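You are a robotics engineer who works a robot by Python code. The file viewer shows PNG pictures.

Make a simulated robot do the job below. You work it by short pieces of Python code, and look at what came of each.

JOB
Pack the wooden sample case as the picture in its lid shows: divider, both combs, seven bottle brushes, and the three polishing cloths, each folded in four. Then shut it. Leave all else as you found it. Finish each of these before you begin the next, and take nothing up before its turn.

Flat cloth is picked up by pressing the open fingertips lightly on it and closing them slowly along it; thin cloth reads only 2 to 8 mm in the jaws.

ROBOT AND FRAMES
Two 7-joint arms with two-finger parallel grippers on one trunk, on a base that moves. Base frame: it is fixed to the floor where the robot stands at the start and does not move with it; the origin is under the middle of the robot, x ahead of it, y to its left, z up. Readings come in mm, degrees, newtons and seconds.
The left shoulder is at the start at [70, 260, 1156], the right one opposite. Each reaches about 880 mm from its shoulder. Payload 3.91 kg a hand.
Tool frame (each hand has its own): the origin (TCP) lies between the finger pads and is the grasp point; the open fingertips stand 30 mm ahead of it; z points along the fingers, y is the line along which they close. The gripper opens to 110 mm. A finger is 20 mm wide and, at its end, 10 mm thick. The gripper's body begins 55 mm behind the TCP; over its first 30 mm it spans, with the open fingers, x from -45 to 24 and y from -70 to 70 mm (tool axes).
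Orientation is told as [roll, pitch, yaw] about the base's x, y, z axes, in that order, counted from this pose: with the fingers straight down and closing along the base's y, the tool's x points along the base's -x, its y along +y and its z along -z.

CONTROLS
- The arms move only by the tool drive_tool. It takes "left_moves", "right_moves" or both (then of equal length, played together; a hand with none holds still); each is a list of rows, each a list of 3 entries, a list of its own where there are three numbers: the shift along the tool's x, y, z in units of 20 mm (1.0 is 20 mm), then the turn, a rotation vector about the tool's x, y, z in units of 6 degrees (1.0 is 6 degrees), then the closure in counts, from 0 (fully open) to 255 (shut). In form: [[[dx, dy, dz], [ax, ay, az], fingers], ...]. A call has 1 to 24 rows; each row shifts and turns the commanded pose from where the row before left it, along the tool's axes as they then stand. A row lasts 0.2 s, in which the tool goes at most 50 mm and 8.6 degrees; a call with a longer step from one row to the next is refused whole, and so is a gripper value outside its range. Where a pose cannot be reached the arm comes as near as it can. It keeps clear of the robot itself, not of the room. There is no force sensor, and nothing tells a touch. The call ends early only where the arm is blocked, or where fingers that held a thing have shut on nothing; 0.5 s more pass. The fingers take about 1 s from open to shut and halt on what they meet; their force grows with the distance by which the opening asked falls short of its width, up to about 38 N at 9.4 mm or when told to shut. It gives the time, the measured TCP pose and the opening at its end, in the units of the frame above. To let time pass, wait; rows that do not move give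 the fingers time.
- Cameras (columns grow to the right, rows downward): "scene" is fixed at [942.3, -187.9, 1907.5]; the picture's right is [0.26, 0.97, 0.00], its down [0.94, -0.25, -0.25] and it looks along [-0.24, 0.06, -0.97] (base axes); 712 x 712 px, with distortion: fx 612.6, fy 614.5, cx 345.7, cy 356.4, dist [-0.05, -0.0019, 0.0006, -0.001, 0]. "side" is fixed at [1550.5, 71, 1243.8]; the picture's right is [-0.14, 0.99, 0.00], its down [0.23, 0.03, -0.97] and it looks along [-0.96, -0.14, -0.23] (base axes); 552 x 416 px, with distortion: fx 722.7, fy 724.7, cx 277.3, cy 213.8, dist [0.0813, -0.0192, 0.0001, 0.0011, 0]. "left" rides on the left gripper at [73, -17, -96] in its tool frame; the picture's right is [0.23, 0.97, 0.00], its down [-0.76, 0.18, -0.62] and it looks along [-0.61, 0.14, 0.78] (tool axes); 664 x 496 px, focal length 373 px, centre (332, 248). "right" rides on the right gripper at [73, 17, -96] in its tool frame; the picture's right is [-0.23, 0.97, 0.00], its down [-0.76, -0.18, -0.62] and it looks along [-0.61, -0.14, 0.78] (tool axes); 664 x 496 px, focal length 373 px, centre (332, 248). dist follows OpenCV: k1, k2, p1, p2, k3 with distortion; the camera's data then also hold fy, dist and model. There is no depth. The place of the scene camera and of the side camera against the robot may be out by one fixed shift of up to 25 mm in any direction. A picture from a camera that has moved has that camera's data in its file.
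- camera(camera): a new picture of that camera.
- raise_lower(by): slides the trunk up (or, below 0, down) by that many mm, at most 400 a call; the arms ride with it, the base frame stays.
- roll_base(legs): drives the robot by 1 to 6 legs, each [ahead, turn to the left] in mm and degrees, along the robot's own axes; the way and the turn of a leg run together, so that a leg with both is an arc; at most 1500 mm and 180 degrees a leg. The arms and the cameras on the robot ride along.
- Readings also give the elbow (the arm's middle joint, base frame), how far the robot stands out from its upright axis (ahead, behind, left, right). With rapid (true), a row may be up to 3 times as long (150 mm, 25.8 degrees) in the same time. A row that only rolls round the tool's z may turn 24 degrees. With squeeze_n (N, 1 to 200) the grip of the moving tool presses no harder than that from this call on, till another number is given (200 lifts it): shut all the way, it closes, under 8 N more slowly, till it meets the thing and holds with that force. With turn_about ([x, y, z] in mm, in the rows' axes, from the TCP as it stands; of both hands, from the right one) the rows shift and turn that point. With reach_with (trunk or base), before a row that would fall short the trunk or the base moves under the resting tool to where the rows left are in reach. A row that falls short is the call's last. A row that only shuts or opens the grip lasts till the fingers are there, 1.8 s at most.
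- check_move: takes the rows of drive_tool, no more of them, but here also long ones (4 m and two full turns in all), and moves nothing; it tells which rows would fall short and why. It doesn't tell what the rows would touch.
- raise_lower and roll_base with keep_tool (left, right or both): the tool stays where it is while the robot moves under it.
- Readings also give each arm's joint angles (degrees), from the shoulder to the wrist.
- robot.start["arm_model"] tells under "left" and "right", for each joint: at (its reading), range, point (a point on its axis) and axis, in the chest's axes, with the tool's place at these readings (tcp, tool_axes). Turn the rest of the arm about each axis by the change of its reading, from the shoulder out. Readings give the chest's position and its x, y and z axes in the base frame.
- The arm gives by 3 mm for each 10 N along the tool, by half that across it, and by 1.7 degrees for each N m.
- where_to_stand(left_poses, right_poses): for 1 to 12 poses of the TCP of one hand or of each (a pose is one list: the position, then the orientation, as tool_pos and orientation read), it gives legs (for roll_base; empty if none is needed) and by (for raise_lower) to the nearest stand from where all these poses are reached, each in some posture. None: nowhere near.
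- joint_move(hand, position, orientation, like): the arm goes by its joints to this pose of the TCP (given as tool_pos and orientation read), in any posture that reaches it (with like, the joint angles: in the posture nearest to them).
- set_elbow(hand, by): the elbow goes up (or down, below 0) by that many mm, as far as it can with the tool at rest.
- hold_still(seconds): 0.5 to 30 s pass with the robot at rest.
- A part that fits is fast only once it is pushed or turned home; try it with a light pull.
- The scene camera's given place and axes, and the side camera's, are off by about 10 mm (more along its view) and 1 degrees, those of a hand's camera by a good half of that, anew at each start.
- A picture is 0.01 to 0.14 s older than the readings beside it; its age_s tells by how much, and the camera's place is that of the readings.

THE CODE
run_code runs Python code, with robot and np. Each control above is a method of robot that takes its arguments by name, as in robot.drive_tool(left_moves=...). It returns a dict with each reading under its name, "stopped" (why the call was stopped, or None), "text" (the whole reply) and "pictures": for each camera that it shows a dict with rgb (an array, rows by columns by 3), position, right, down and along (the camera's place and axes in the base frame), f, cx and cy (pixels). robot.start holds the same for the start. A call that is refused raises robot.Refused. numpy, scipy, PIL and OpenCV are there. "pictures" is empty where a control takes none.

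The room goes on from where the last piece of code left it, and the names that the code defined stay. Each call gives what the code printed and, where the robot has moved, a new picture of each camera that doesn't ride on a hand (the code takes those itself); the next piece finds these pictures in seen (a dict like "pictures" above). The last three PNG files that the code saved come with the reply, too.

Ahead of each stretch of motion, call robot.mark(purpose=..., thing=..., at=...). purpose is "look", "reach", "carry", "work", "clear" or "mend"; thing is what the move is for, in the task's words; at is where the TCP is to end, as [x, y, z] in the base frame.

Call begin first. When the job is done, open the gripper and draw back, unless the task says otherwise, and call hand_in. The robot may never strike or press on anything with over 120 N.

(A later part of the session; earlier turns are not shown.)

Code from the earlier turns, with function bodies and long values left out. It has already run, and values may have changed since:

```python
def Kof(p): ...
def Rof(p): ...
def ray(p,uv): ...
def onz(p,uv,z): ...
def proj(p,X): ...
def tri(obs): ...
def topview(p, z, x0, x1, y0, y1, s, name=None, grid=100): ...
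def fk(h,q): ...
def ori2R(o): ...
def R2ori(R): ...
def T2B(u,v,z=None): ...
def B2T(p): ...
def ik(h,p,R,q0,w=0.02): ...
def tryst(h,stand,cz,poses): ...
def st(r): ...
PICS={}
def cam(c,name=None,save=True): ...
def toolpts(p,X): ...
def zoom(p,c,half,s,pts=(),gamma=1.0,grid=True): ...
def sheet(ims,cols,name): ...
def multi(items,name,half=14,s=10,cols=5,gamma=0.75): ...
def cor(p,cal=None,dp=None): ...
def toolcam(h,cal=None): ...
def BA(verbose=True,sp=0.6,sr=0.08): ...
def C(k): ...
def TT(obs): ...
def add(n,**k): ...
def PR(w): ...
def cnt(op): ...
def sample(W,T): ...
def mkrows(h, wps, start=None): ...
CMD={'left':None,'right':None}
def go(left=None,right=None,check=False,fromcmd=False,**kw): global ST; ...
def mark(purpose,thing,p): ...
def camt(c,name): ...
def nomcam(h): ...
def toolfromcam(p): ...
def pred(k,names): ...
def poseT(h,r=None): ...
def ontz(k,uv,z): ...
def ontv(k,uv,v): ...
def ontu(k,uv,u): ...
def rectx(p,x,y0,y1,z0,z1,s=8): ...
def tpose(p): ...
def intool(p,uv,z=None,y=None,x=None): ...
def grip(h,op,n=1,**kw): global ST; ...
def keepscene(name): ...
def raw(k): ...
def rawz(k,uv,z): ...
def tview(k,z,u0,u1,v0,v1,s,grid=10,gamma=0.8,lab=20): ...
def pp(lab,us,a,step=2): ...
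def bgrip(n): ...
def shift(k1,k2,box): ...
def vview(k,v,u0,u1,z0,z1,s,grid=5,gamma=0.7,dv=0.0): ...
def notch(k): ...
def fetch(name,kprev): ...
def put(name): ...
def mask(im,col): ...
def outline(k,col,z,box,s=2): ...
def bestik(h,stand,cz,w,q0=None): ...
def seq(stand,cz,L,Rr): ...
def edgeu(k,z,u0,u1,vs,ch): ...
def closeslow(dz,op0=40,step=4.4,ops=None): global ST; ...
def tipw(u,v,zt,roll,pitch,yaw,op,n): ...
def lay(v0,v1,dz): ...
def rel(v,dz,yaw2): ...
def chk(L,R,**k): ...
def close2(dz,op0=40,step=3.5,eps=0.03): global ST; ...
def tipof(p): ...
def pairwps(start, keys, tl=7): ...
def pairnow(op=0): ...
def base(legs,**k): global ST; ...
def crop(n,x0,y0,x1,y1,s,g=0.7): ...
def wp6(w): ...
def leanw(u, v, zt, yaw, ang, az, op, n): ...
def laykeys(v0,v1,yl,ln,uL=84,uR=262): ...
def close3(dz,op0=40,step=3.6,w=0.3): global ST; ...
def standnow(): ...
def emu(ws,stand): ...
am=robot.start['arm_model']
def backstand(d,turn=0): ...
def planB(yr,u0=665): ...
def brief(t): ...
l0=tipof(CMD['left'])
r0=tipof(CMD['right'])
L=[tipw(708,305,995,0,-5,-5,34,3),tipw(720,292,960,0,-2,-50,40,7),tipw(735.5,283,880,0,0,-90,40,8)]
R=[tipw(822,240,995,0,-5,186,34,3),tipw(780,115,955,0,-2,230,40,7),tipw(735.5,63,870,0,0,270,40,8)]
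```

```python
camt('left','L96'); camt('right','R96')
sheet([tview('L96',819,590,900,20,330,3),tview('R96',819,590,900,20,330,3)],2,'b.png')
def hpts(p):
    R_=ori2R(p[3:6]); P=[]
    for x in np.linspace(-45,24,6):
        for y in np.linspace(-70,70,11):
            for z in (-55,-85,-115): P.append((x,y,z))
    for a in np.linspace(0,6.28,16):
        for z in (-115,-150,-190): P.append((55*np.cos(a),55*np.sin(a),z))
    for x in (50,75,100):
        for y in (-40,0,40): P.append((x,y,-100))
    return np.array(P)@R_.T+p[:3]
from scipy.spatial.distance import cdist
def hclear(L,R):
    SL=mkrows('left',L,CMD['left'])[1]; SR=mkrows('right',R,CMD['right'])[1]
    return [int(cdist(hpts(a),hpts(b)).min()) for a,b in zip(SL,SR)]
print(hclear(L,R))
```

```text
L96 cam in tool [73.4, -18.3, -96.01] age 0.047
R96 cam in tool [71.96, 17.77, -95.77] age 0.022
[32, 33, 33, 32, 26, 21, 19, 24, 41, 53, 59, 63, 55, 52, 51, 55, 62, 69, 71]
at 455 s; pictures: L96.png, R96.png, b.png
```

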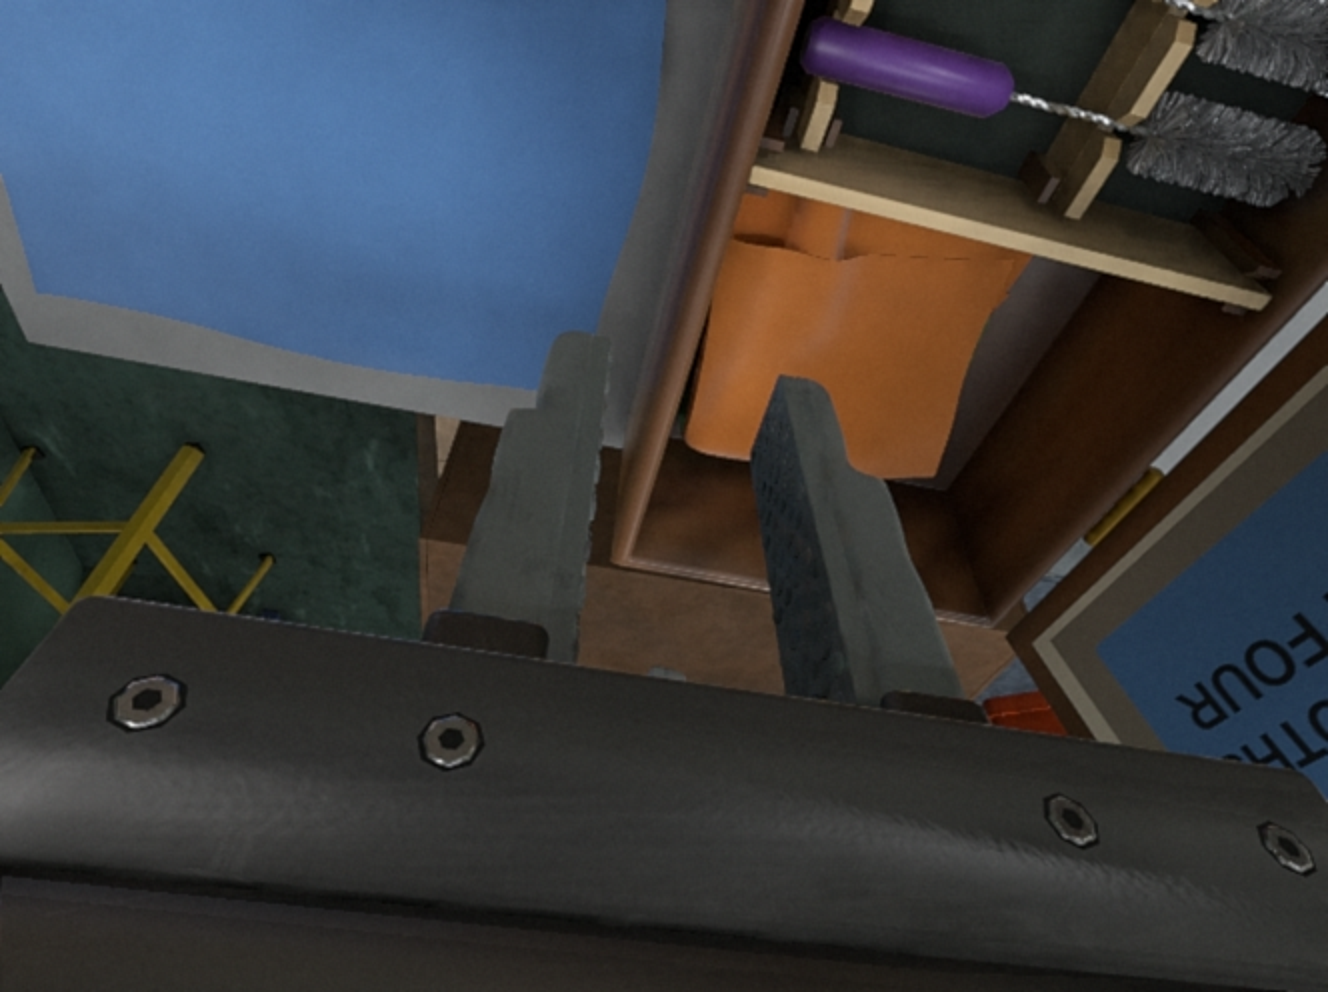

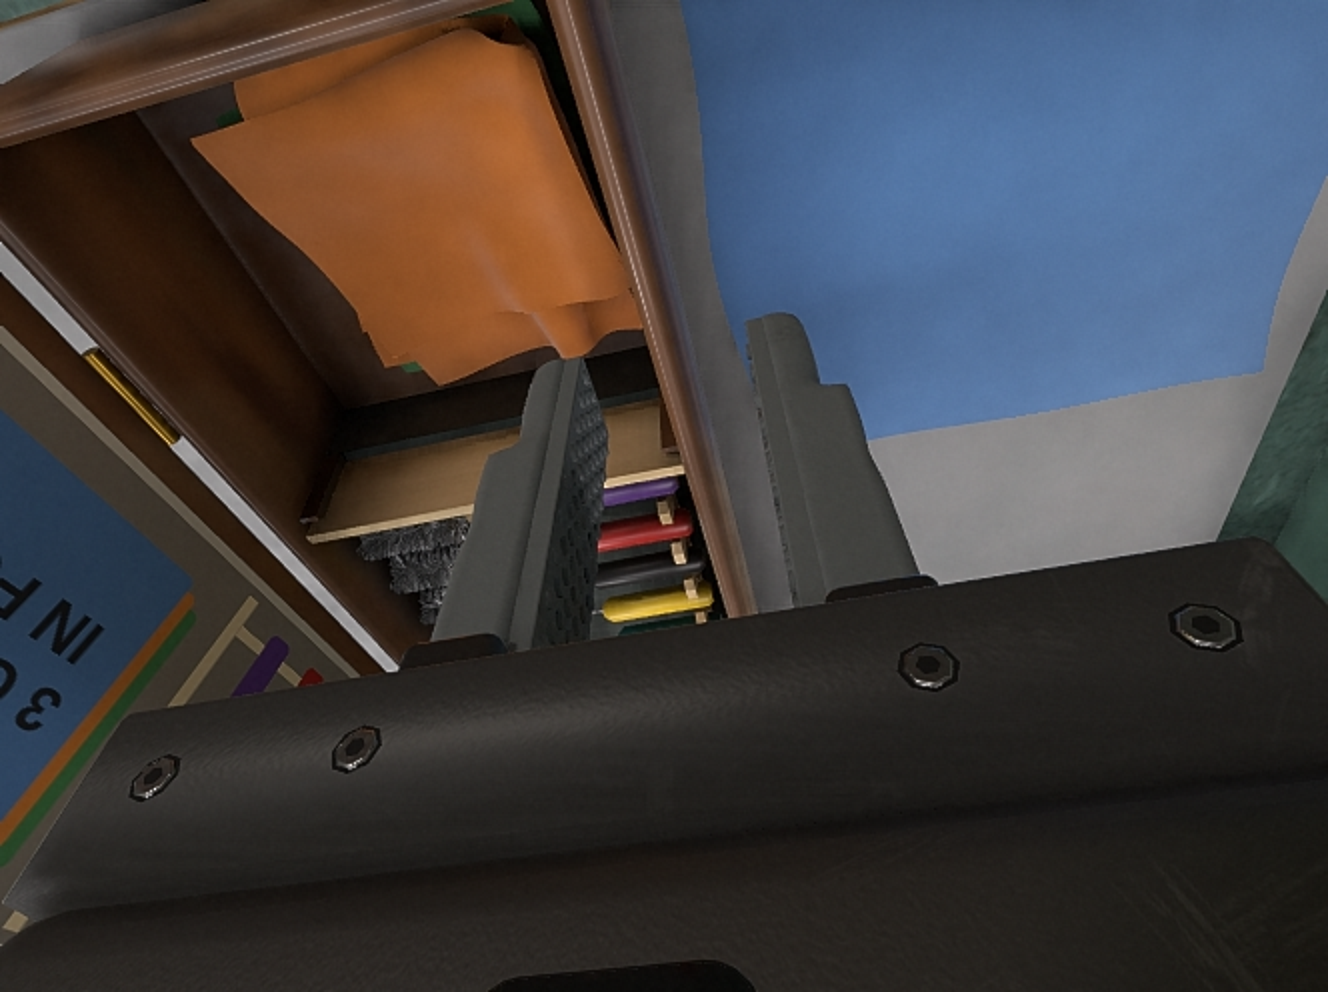

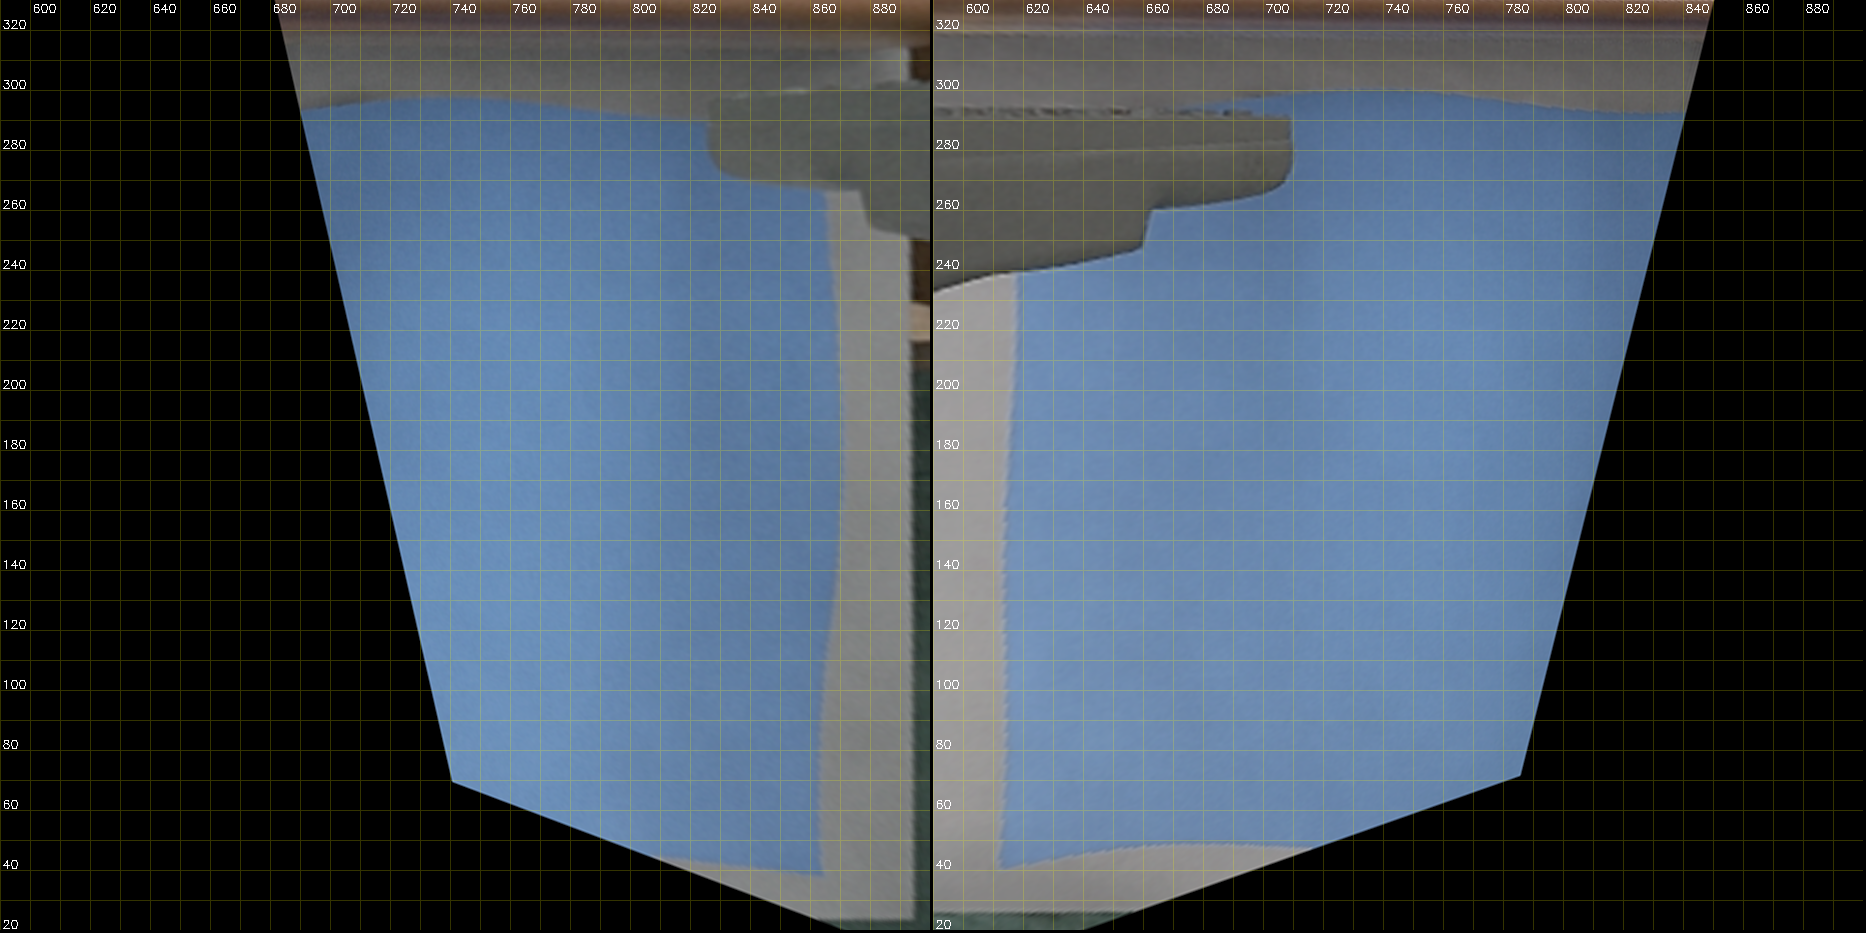

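```python
L=[tipw(708,305,995,0,-5,-4,34,3),tipw(718,292,962,0,-2,-48,40,7),tipw(735,283,880,0,0,-90,40,8)]
R=[tipw(826,232,995,0,-5,185,34,3),tipw(785,105,955,0,-2,230,40,7),tipw(735,63,870,0,0,270,40,8)]
print(chk(L,R),hclear(L,R))
mark('reach','blue polishing cloth',L[-1])
go(left=L,right=R,fromcmd=True)
camt('left','L97'); camt('right','R97')
```

```text
every row is in reach [32, 34, 38, 37, 33, 27, 27, 34, 52, 64, 69, 74, 64, 59, 55, 57, 63, 69, 71]
left_moves 18 rows, max step 13.1 7.8
right_moves 18 rows, max step 28.4 7.7
left at [734.8 281.4 910.9   0.2  -0.1 -90. ] err [-0.2 -1.6  0.9  0.2 -0.1  0. ] open 41.0 q [115.0, -1.0, -126.0, 96.0, -51.0, 21.0, 25.0]
right at [735.1  61.9 900.6   0.1  -0.1 -90.1] err [   0.1   -1.1    0.6    0.1   -0.1 -360.1] open 40.0 q [118.0, -7.0, -116.0, 134.0, -51.0, 1.0, 27.0]
stopped None t 459.4 chest z 1155.1
L97 cam in tool [71.31, -17.48, -95.79] age 0.052
R97 cam in tool [72.03, 16.28, -96.0] age 0.026
at 459 s; pictures: scene, side, L97.png, R97.png
```

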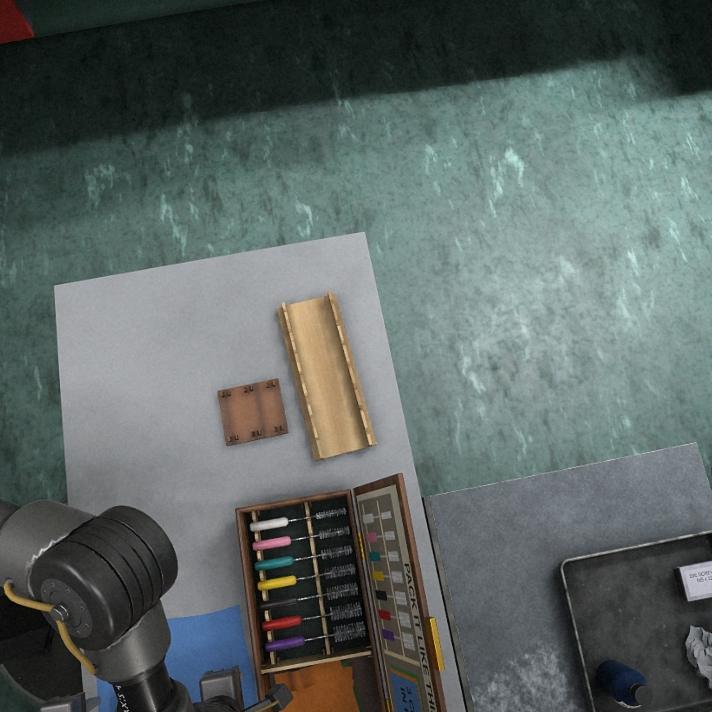

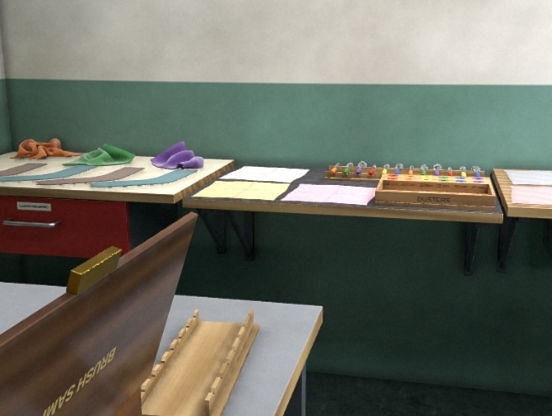

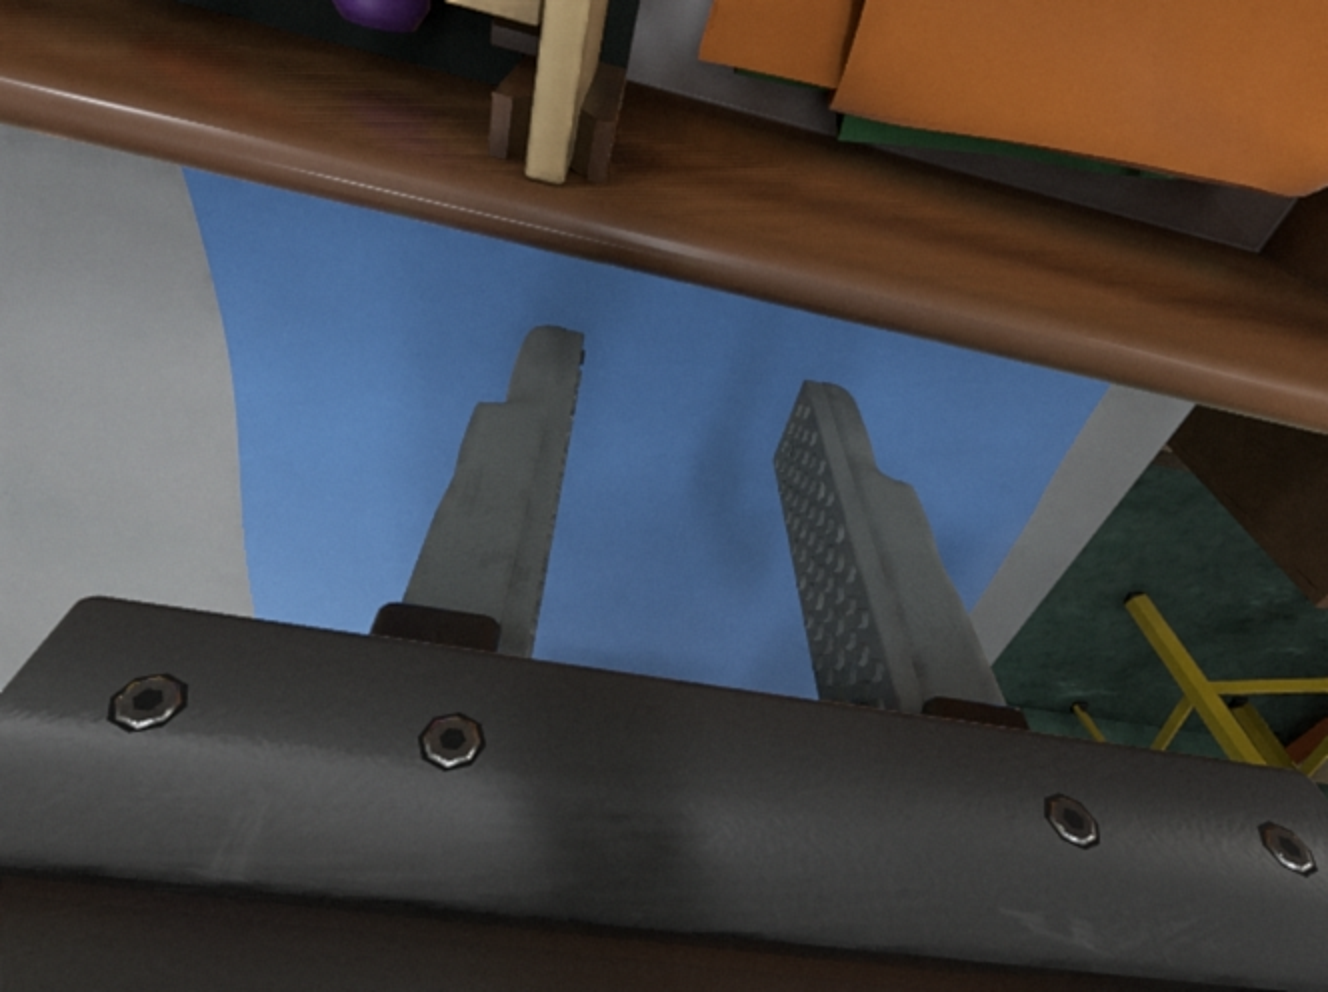

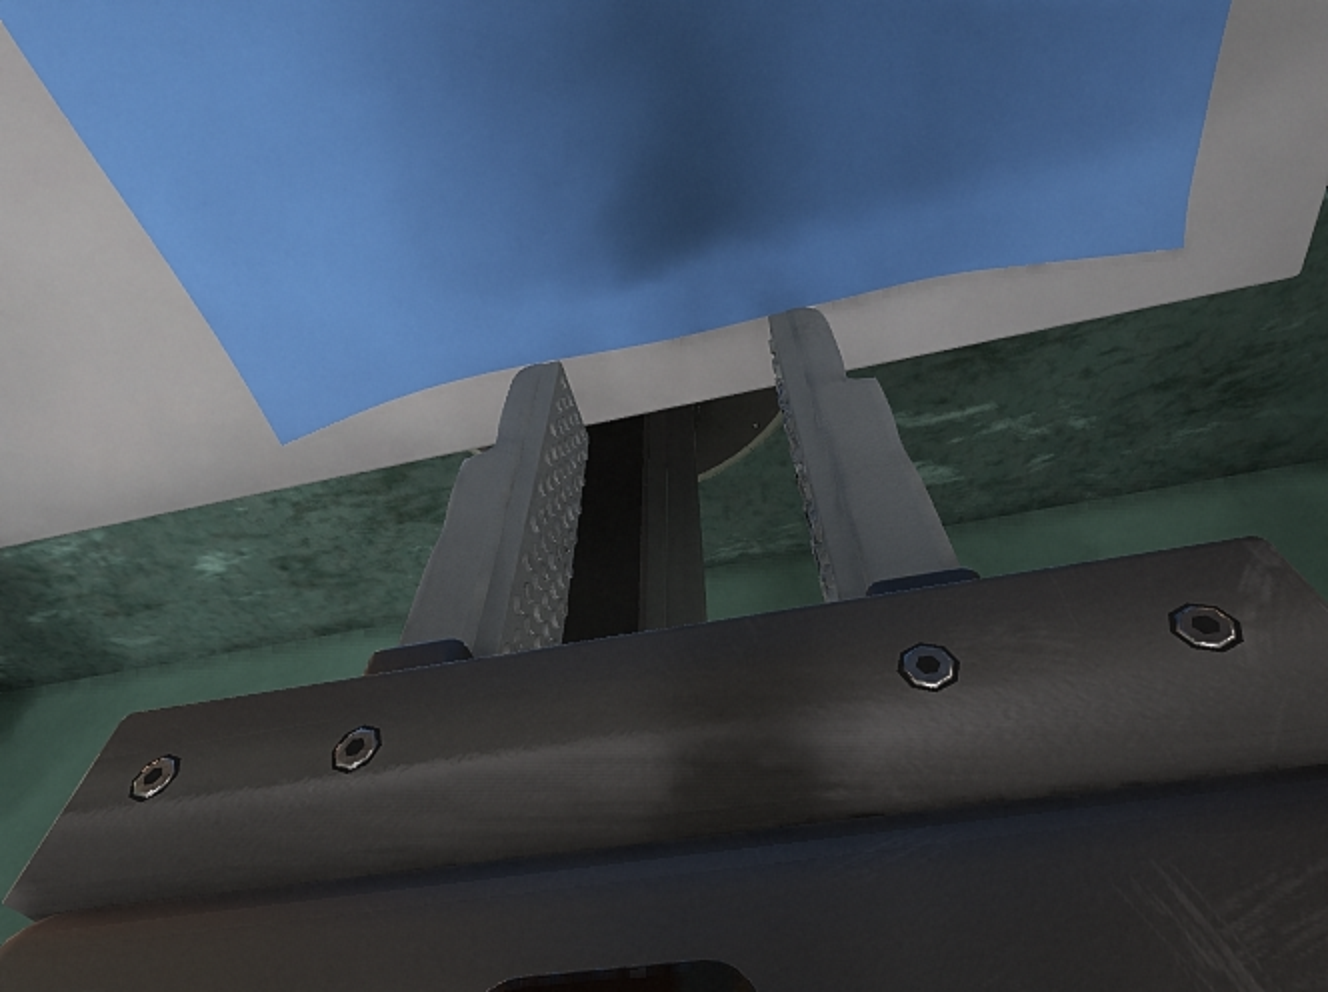

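```python
PICS['S97']=seen['scene']; PICS['S97']['cam']='scene'
sheet([tview('L97',819,590,900,20,330,3),tview('R97',819,590,900,20,330,3)],2,'b.png')
print('rim outer edge', ontz('L97',[(20/2,123/2),(600/2,263/2),(1300/2,428/2)],906))
p=poseT('left'); R_=ori2R(p[3:6])
P=[p[:3]+R_@np.array(x) for x in [(24,-70,-55),(-45,-70,-55),(24,-70,-85),(-45,-70,-85),(73,-17,-96),(24,-70,-115)]]
pc=C('S97'); uv=[proj(pc,np.array(T2B(*q))) for q in P]; print(np.round(uv))
sheet([zoom(PICS['S97'],(245,660),55,9,uv,0.6)],1,'a.png')
```

```text
rim outer edge [[643.2 315.7 906. ]
 [714.3 314.3 906. ]
 [827.6 312.7 906. ]]
[[237. 654.]
 [188. 663.]
 [233. 658.]
 [182. 667.]
 [274. 696.]
 [229. 663.]]
at 459 s; pictures: b.png, a.png
```

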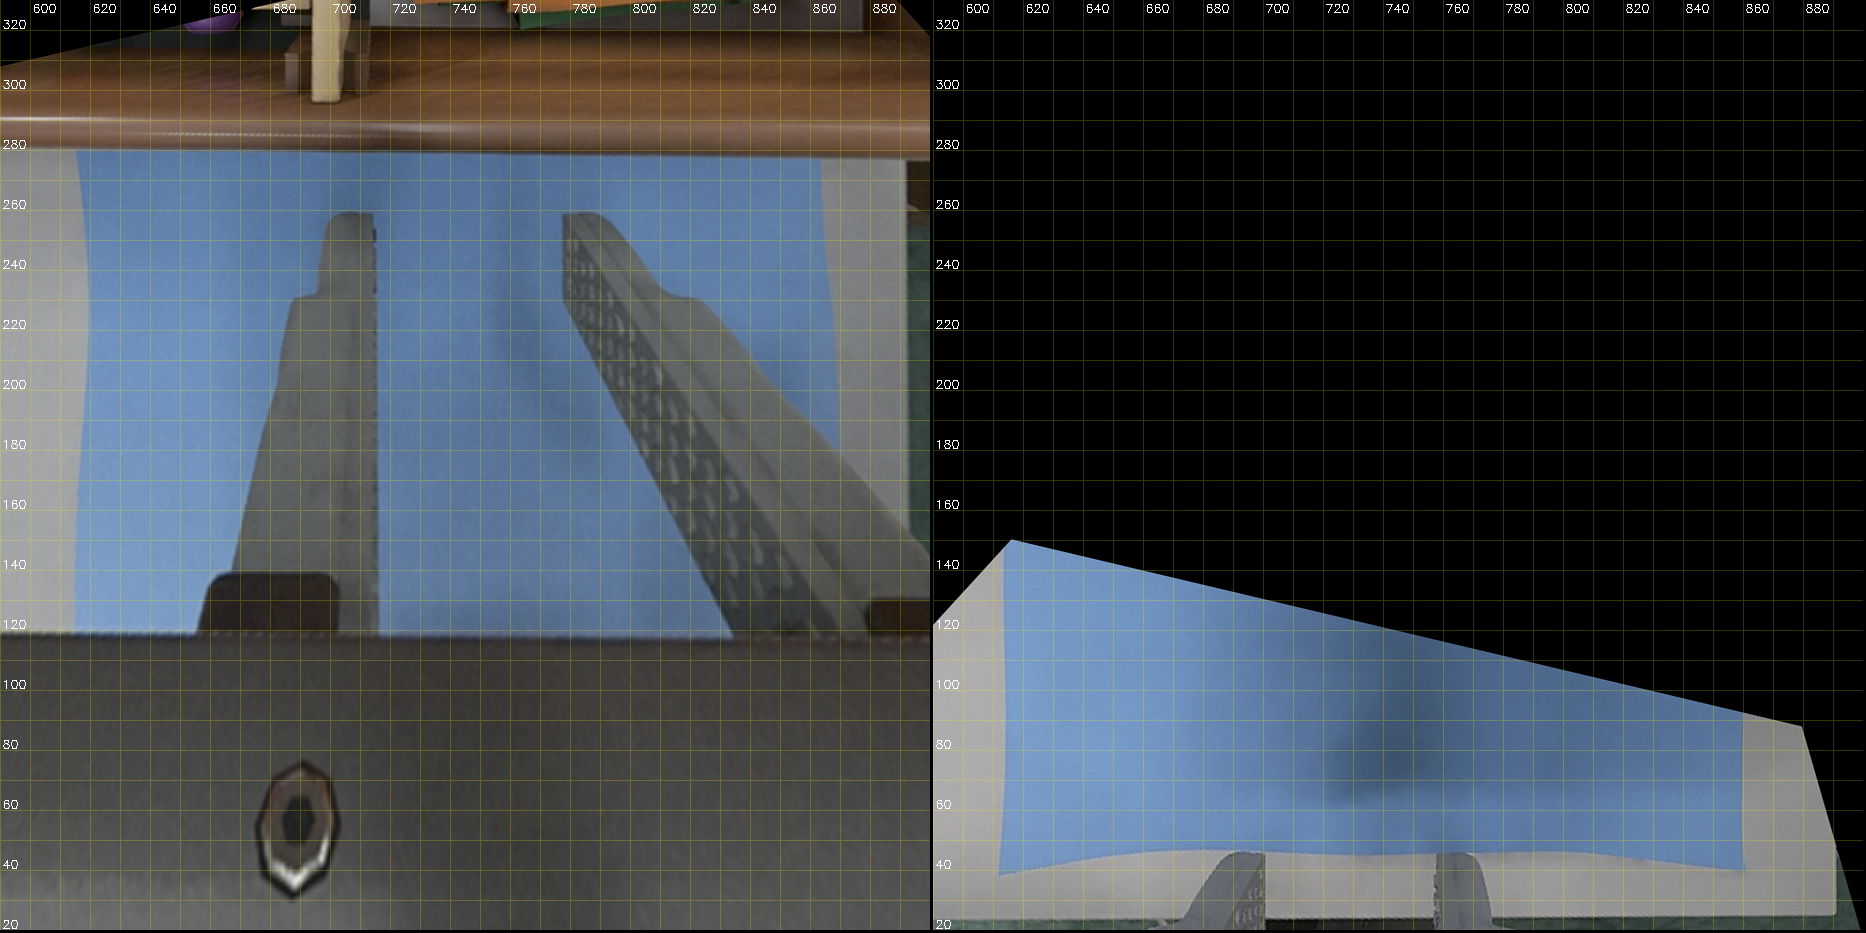

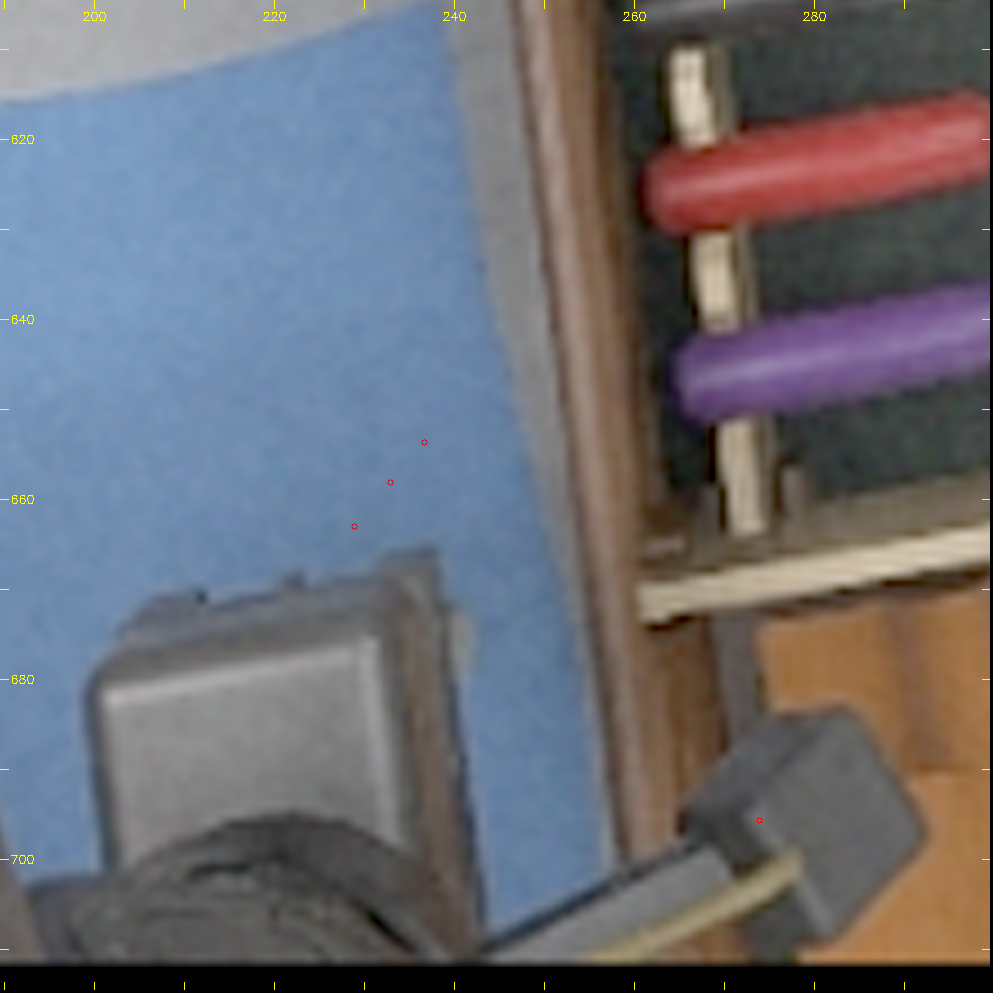

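```python
L=[tipw(735,282.5,836,0,0,-90,40,3),tipw(735,282.5,820.2,0,0,-90,40,3)]
R=[tipw(735,61,834,0,0,270,40,3),tipw(735,61,820.6,0,0,270,40,3)]
print(chk(L,R))
mark('reach','blue polishing cloth',L[-1])
go(left=L,right=R,fromcmd=True)
camt('left','L98'); camt('right','R98')
```

```text
every row is in reach
left_moves 6 rows, max step 17.5 0.0
right_moves 6 rows, max step 14.3 0.0
left at [734.7 281.  851.5   0.2  -0.1 -89.9] err [-0.3 -1.5  1.4  0.2 -0.1  0.1] open 37.0 q [106.0, -1.0, -126.0, 93.0, -53.0, 15.0, 22.0]
right at [734.3  60.  851.5   0.1  -0.1 -90.2] err [  -0.7   -1.     0.9    0.1   -0.1 -360.2] open 40.0 q [110.0, -10.0, -121.0, 132.0, -51.0, -6.0, 26.0]
stopped None t 461.4 chest z 1154.8
L98 cam in tool [71.21, -17.75, -95.79] age 0.054
R98 cam in tool [71.88, 16.37, -95.7] age 0.029
at 461 s; pictures: scene, side, L98.png, R98.png
```

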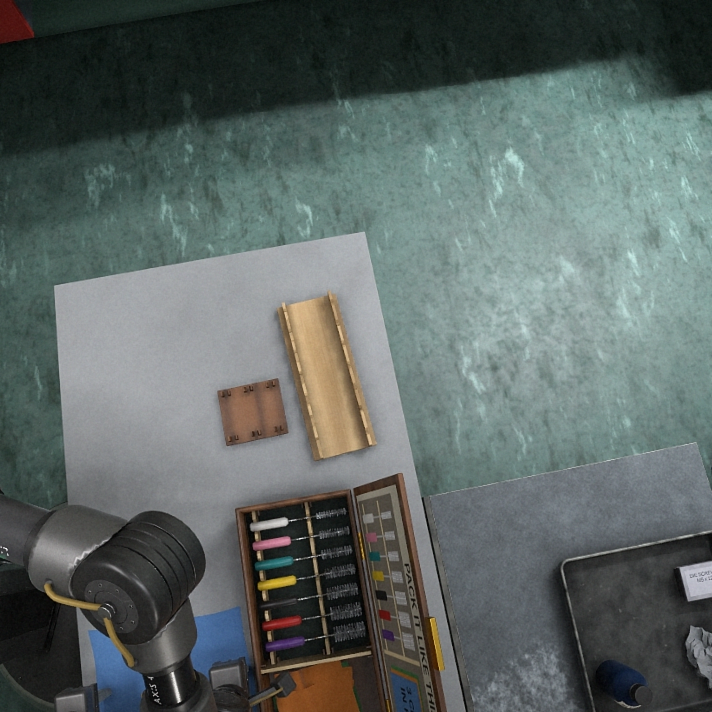

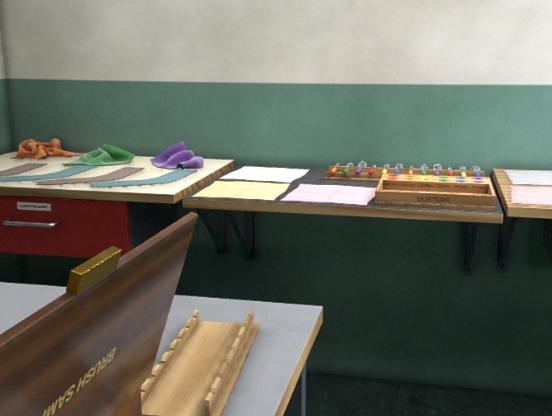

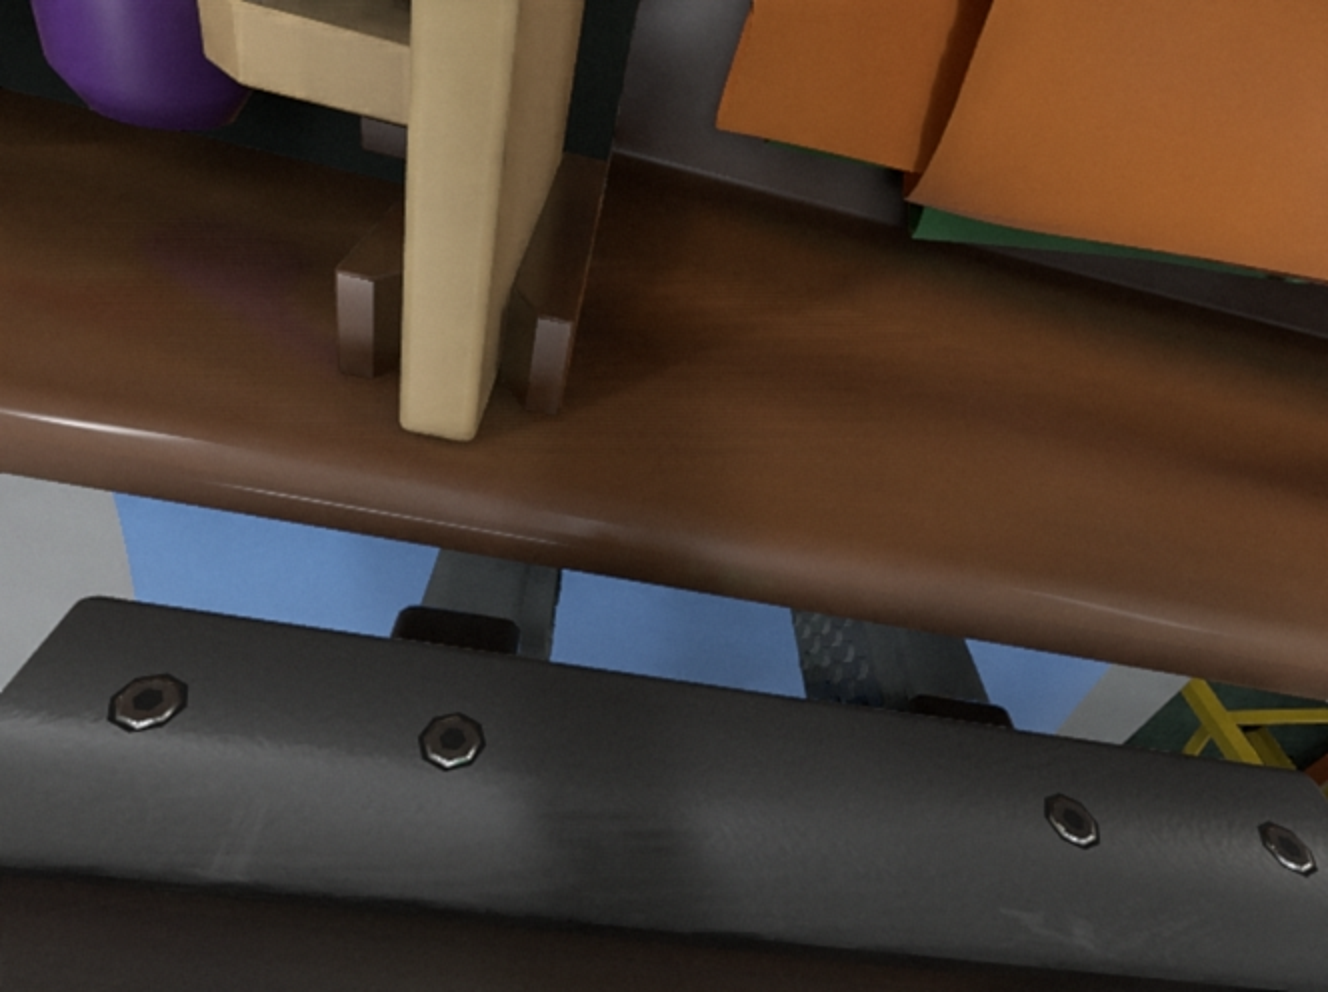

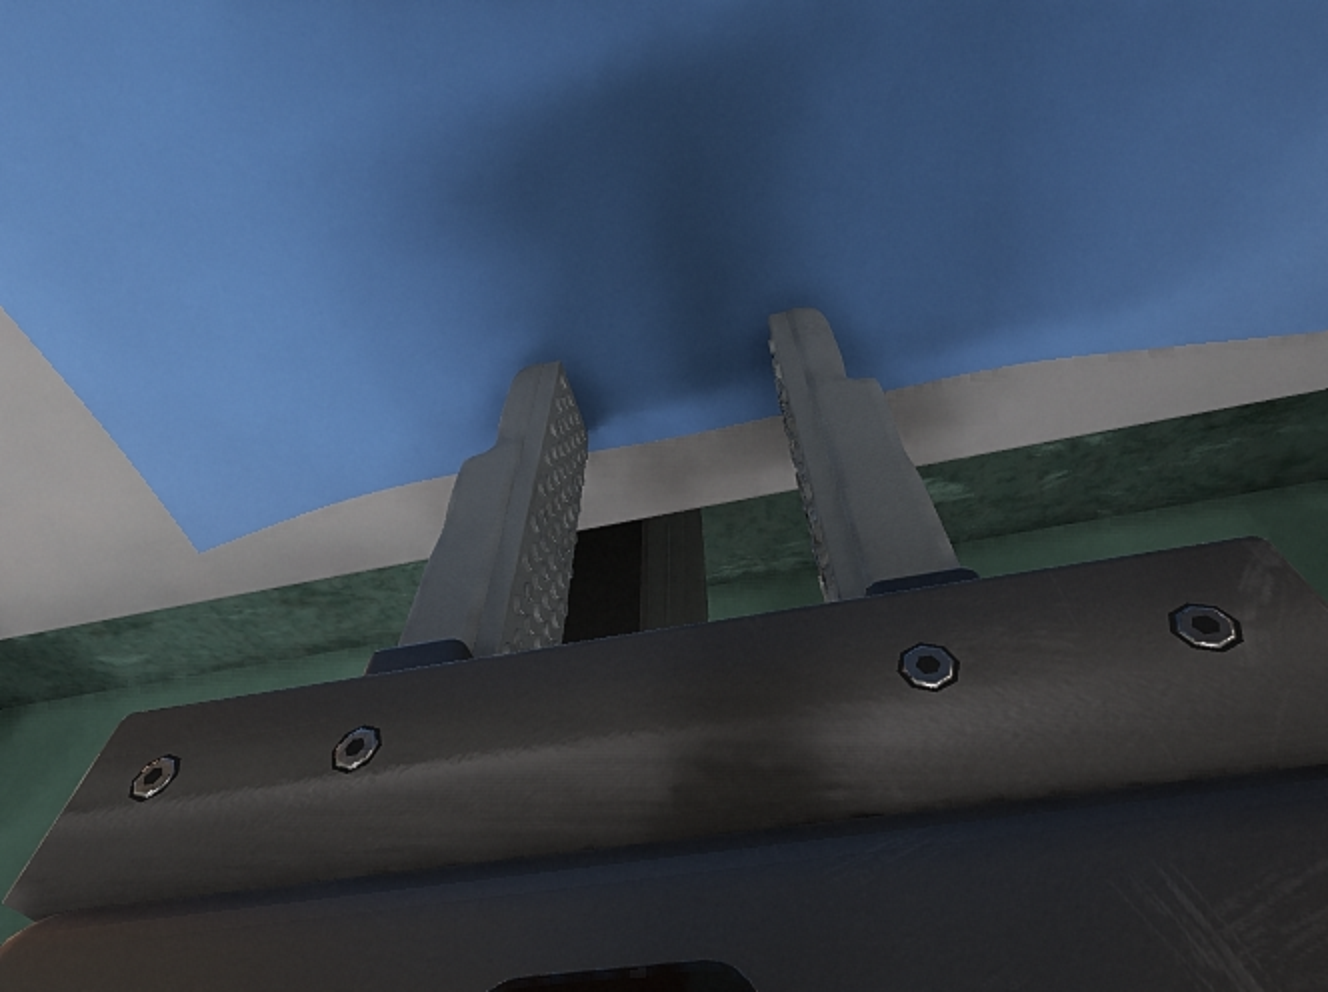

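```python
mark('reach','blue polishing cloth',(735,282.5,849))
close2({'left':-1.4,'right':-1.5},op0=38.5,step=4.4,eps=0.03)
camt('right','R99'); camt('left','L99')
```

```text
left [735.1 280.6 851.2   0.2   0.3 -90. ] lag 2.8 open 2.0
right [734.4  59.4 851.3  -0.1   0.1 -90.2] lag 2.5 open 1.8
None 484.3
R99 cam in tool [71.83, 16.27, -95.9] age 0.053
L99 cam in tool [71.25, -17.82, -95.79] age 0.045
at 484 s; pictures: scene, side, R99.png, L99.png
```

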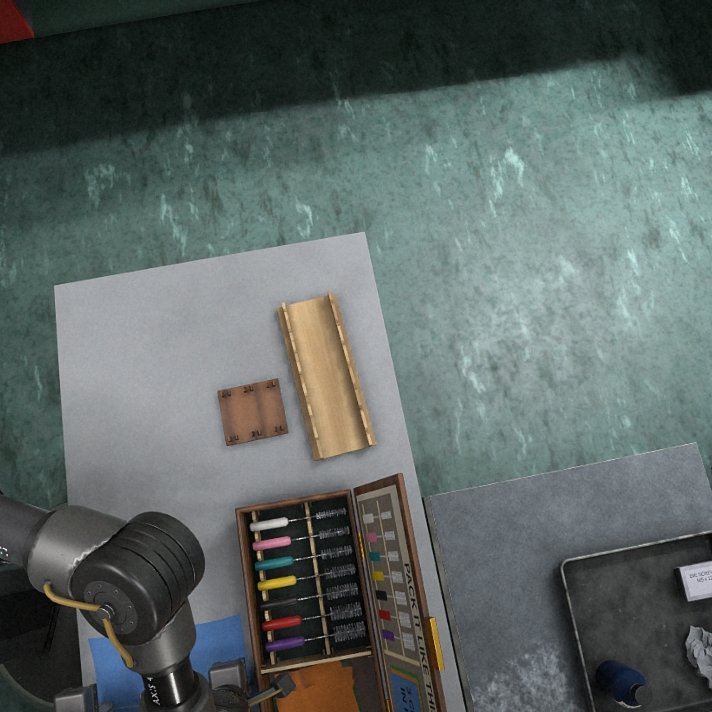

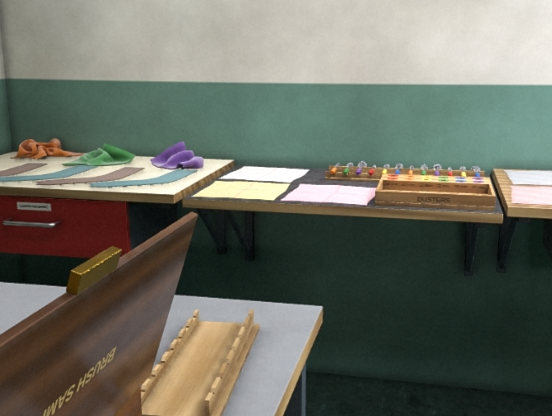

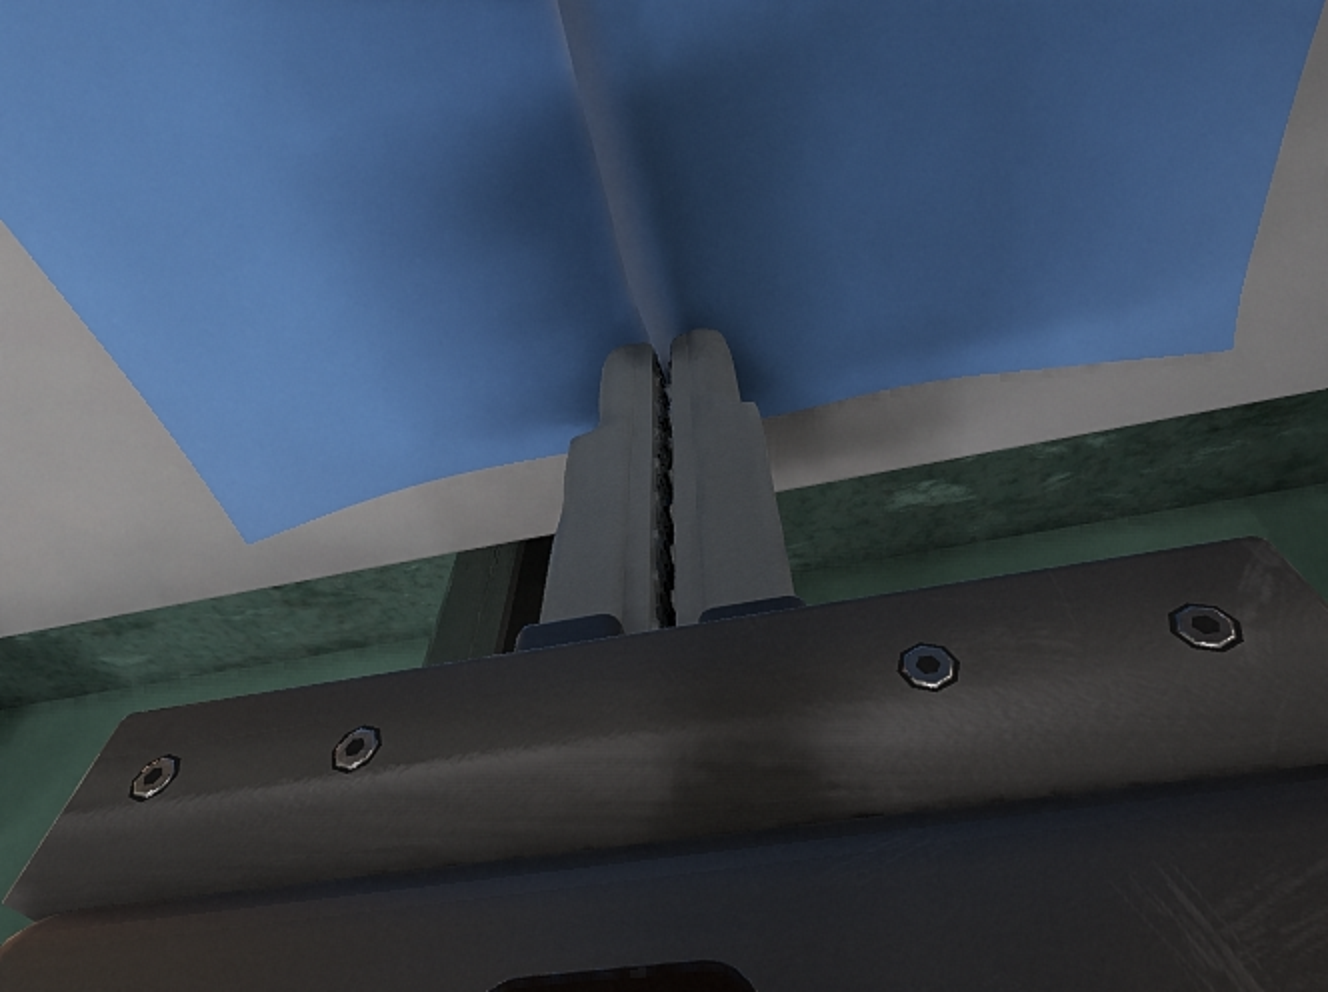

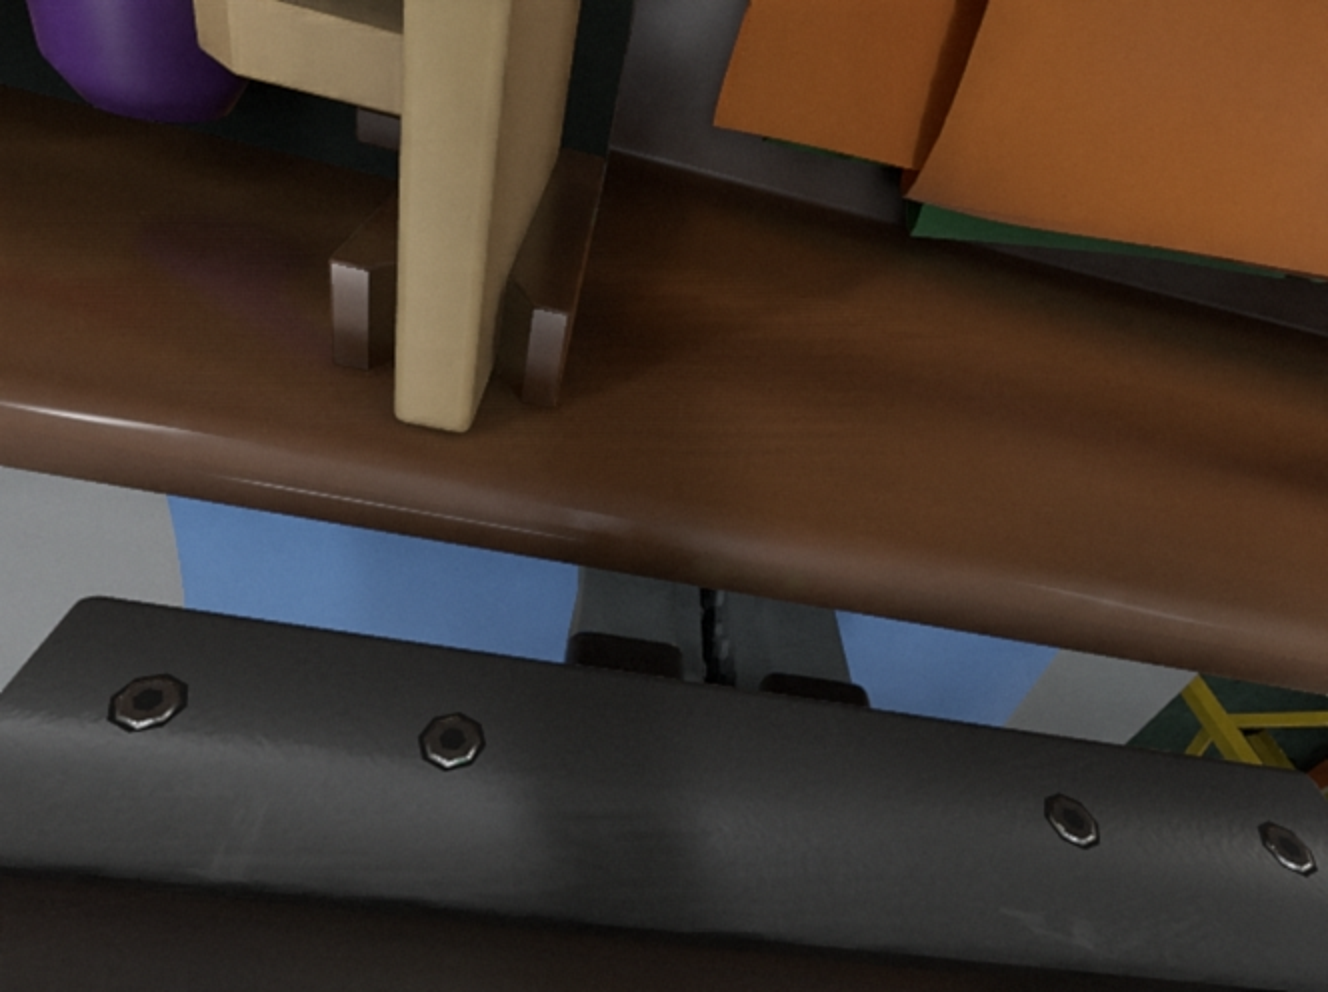

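```python
u0=622; vf,vn=276.5,55.5
L=[tipw(734,281,862,0,0,-90,0,4),tipw(715,279,925,0,0,-90,0,4),tipw(665,277,952,0,0,-90,0,4),tipw(u0,vf,951,0,0,-90,0,4)]
R=[tipw(734,60,862,0,0,270,0,4),tipw(715,58,925,0,0,270,0,4),tipw(665,56,952,0,0,270,0,4),tipw(u0,vn,951,0,0,270,0,4)]
prof=[(20,932,2,3),(60,908,7,3),(100,873,13,3),(128,844,18,3),(142,829,20,3)]
L2=[leanw(u0+d,vf,z,-90,a,180,0,n) for d,z,a,n in prof]; R2=[leanw(u0+d,vn,z,270,a,180,0,n) for d,z,a,n in prof]
one=lambda W:[(*w[:7],1) for w in W]
print(chk(one(L+L2),one(R+R2)))
t=chk(L,R); print(t)
if t=='every row is in reach':
    mark('work','blue polishing cloth',L[-1])
    go(left=L,right=R,fromcmd=True)
    camt('left','L100'); camt('right','R100')
```

```text
every row is in reach
every row is in reach
left_moves 16 rows, max step 18.4 0.0
right_moves 16 rows, max step 18.4 0.0
left at [621.7 274.9 982.3   0.2   0.2 -90. ] err [-0.3 -1.6  1.3  0.2  0.2  0. ] open 2.0 q [124.0, 18.0, -121.0, 116.0, -59.0, 21.0, 24.0]
right at [621.4  54.  982.2  -0.1   0.1 -90.2] err [  -0.6   -1.5    1.2   -0.1    0.1 -360.2] open 1.8 q [130.0, -17.0, -100.0, 124.0, -50.0, 19.0, 36.0]
stopped None t 488.1 chest z 1154.3
L100 cam in tool [71.12, -17.42, -96.11] age 0.052
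R100 cam in tool [71.96, 16.56, -95.6] age 0.027
at 488 s; pictures: scene, side, L100.png, R100.png
```

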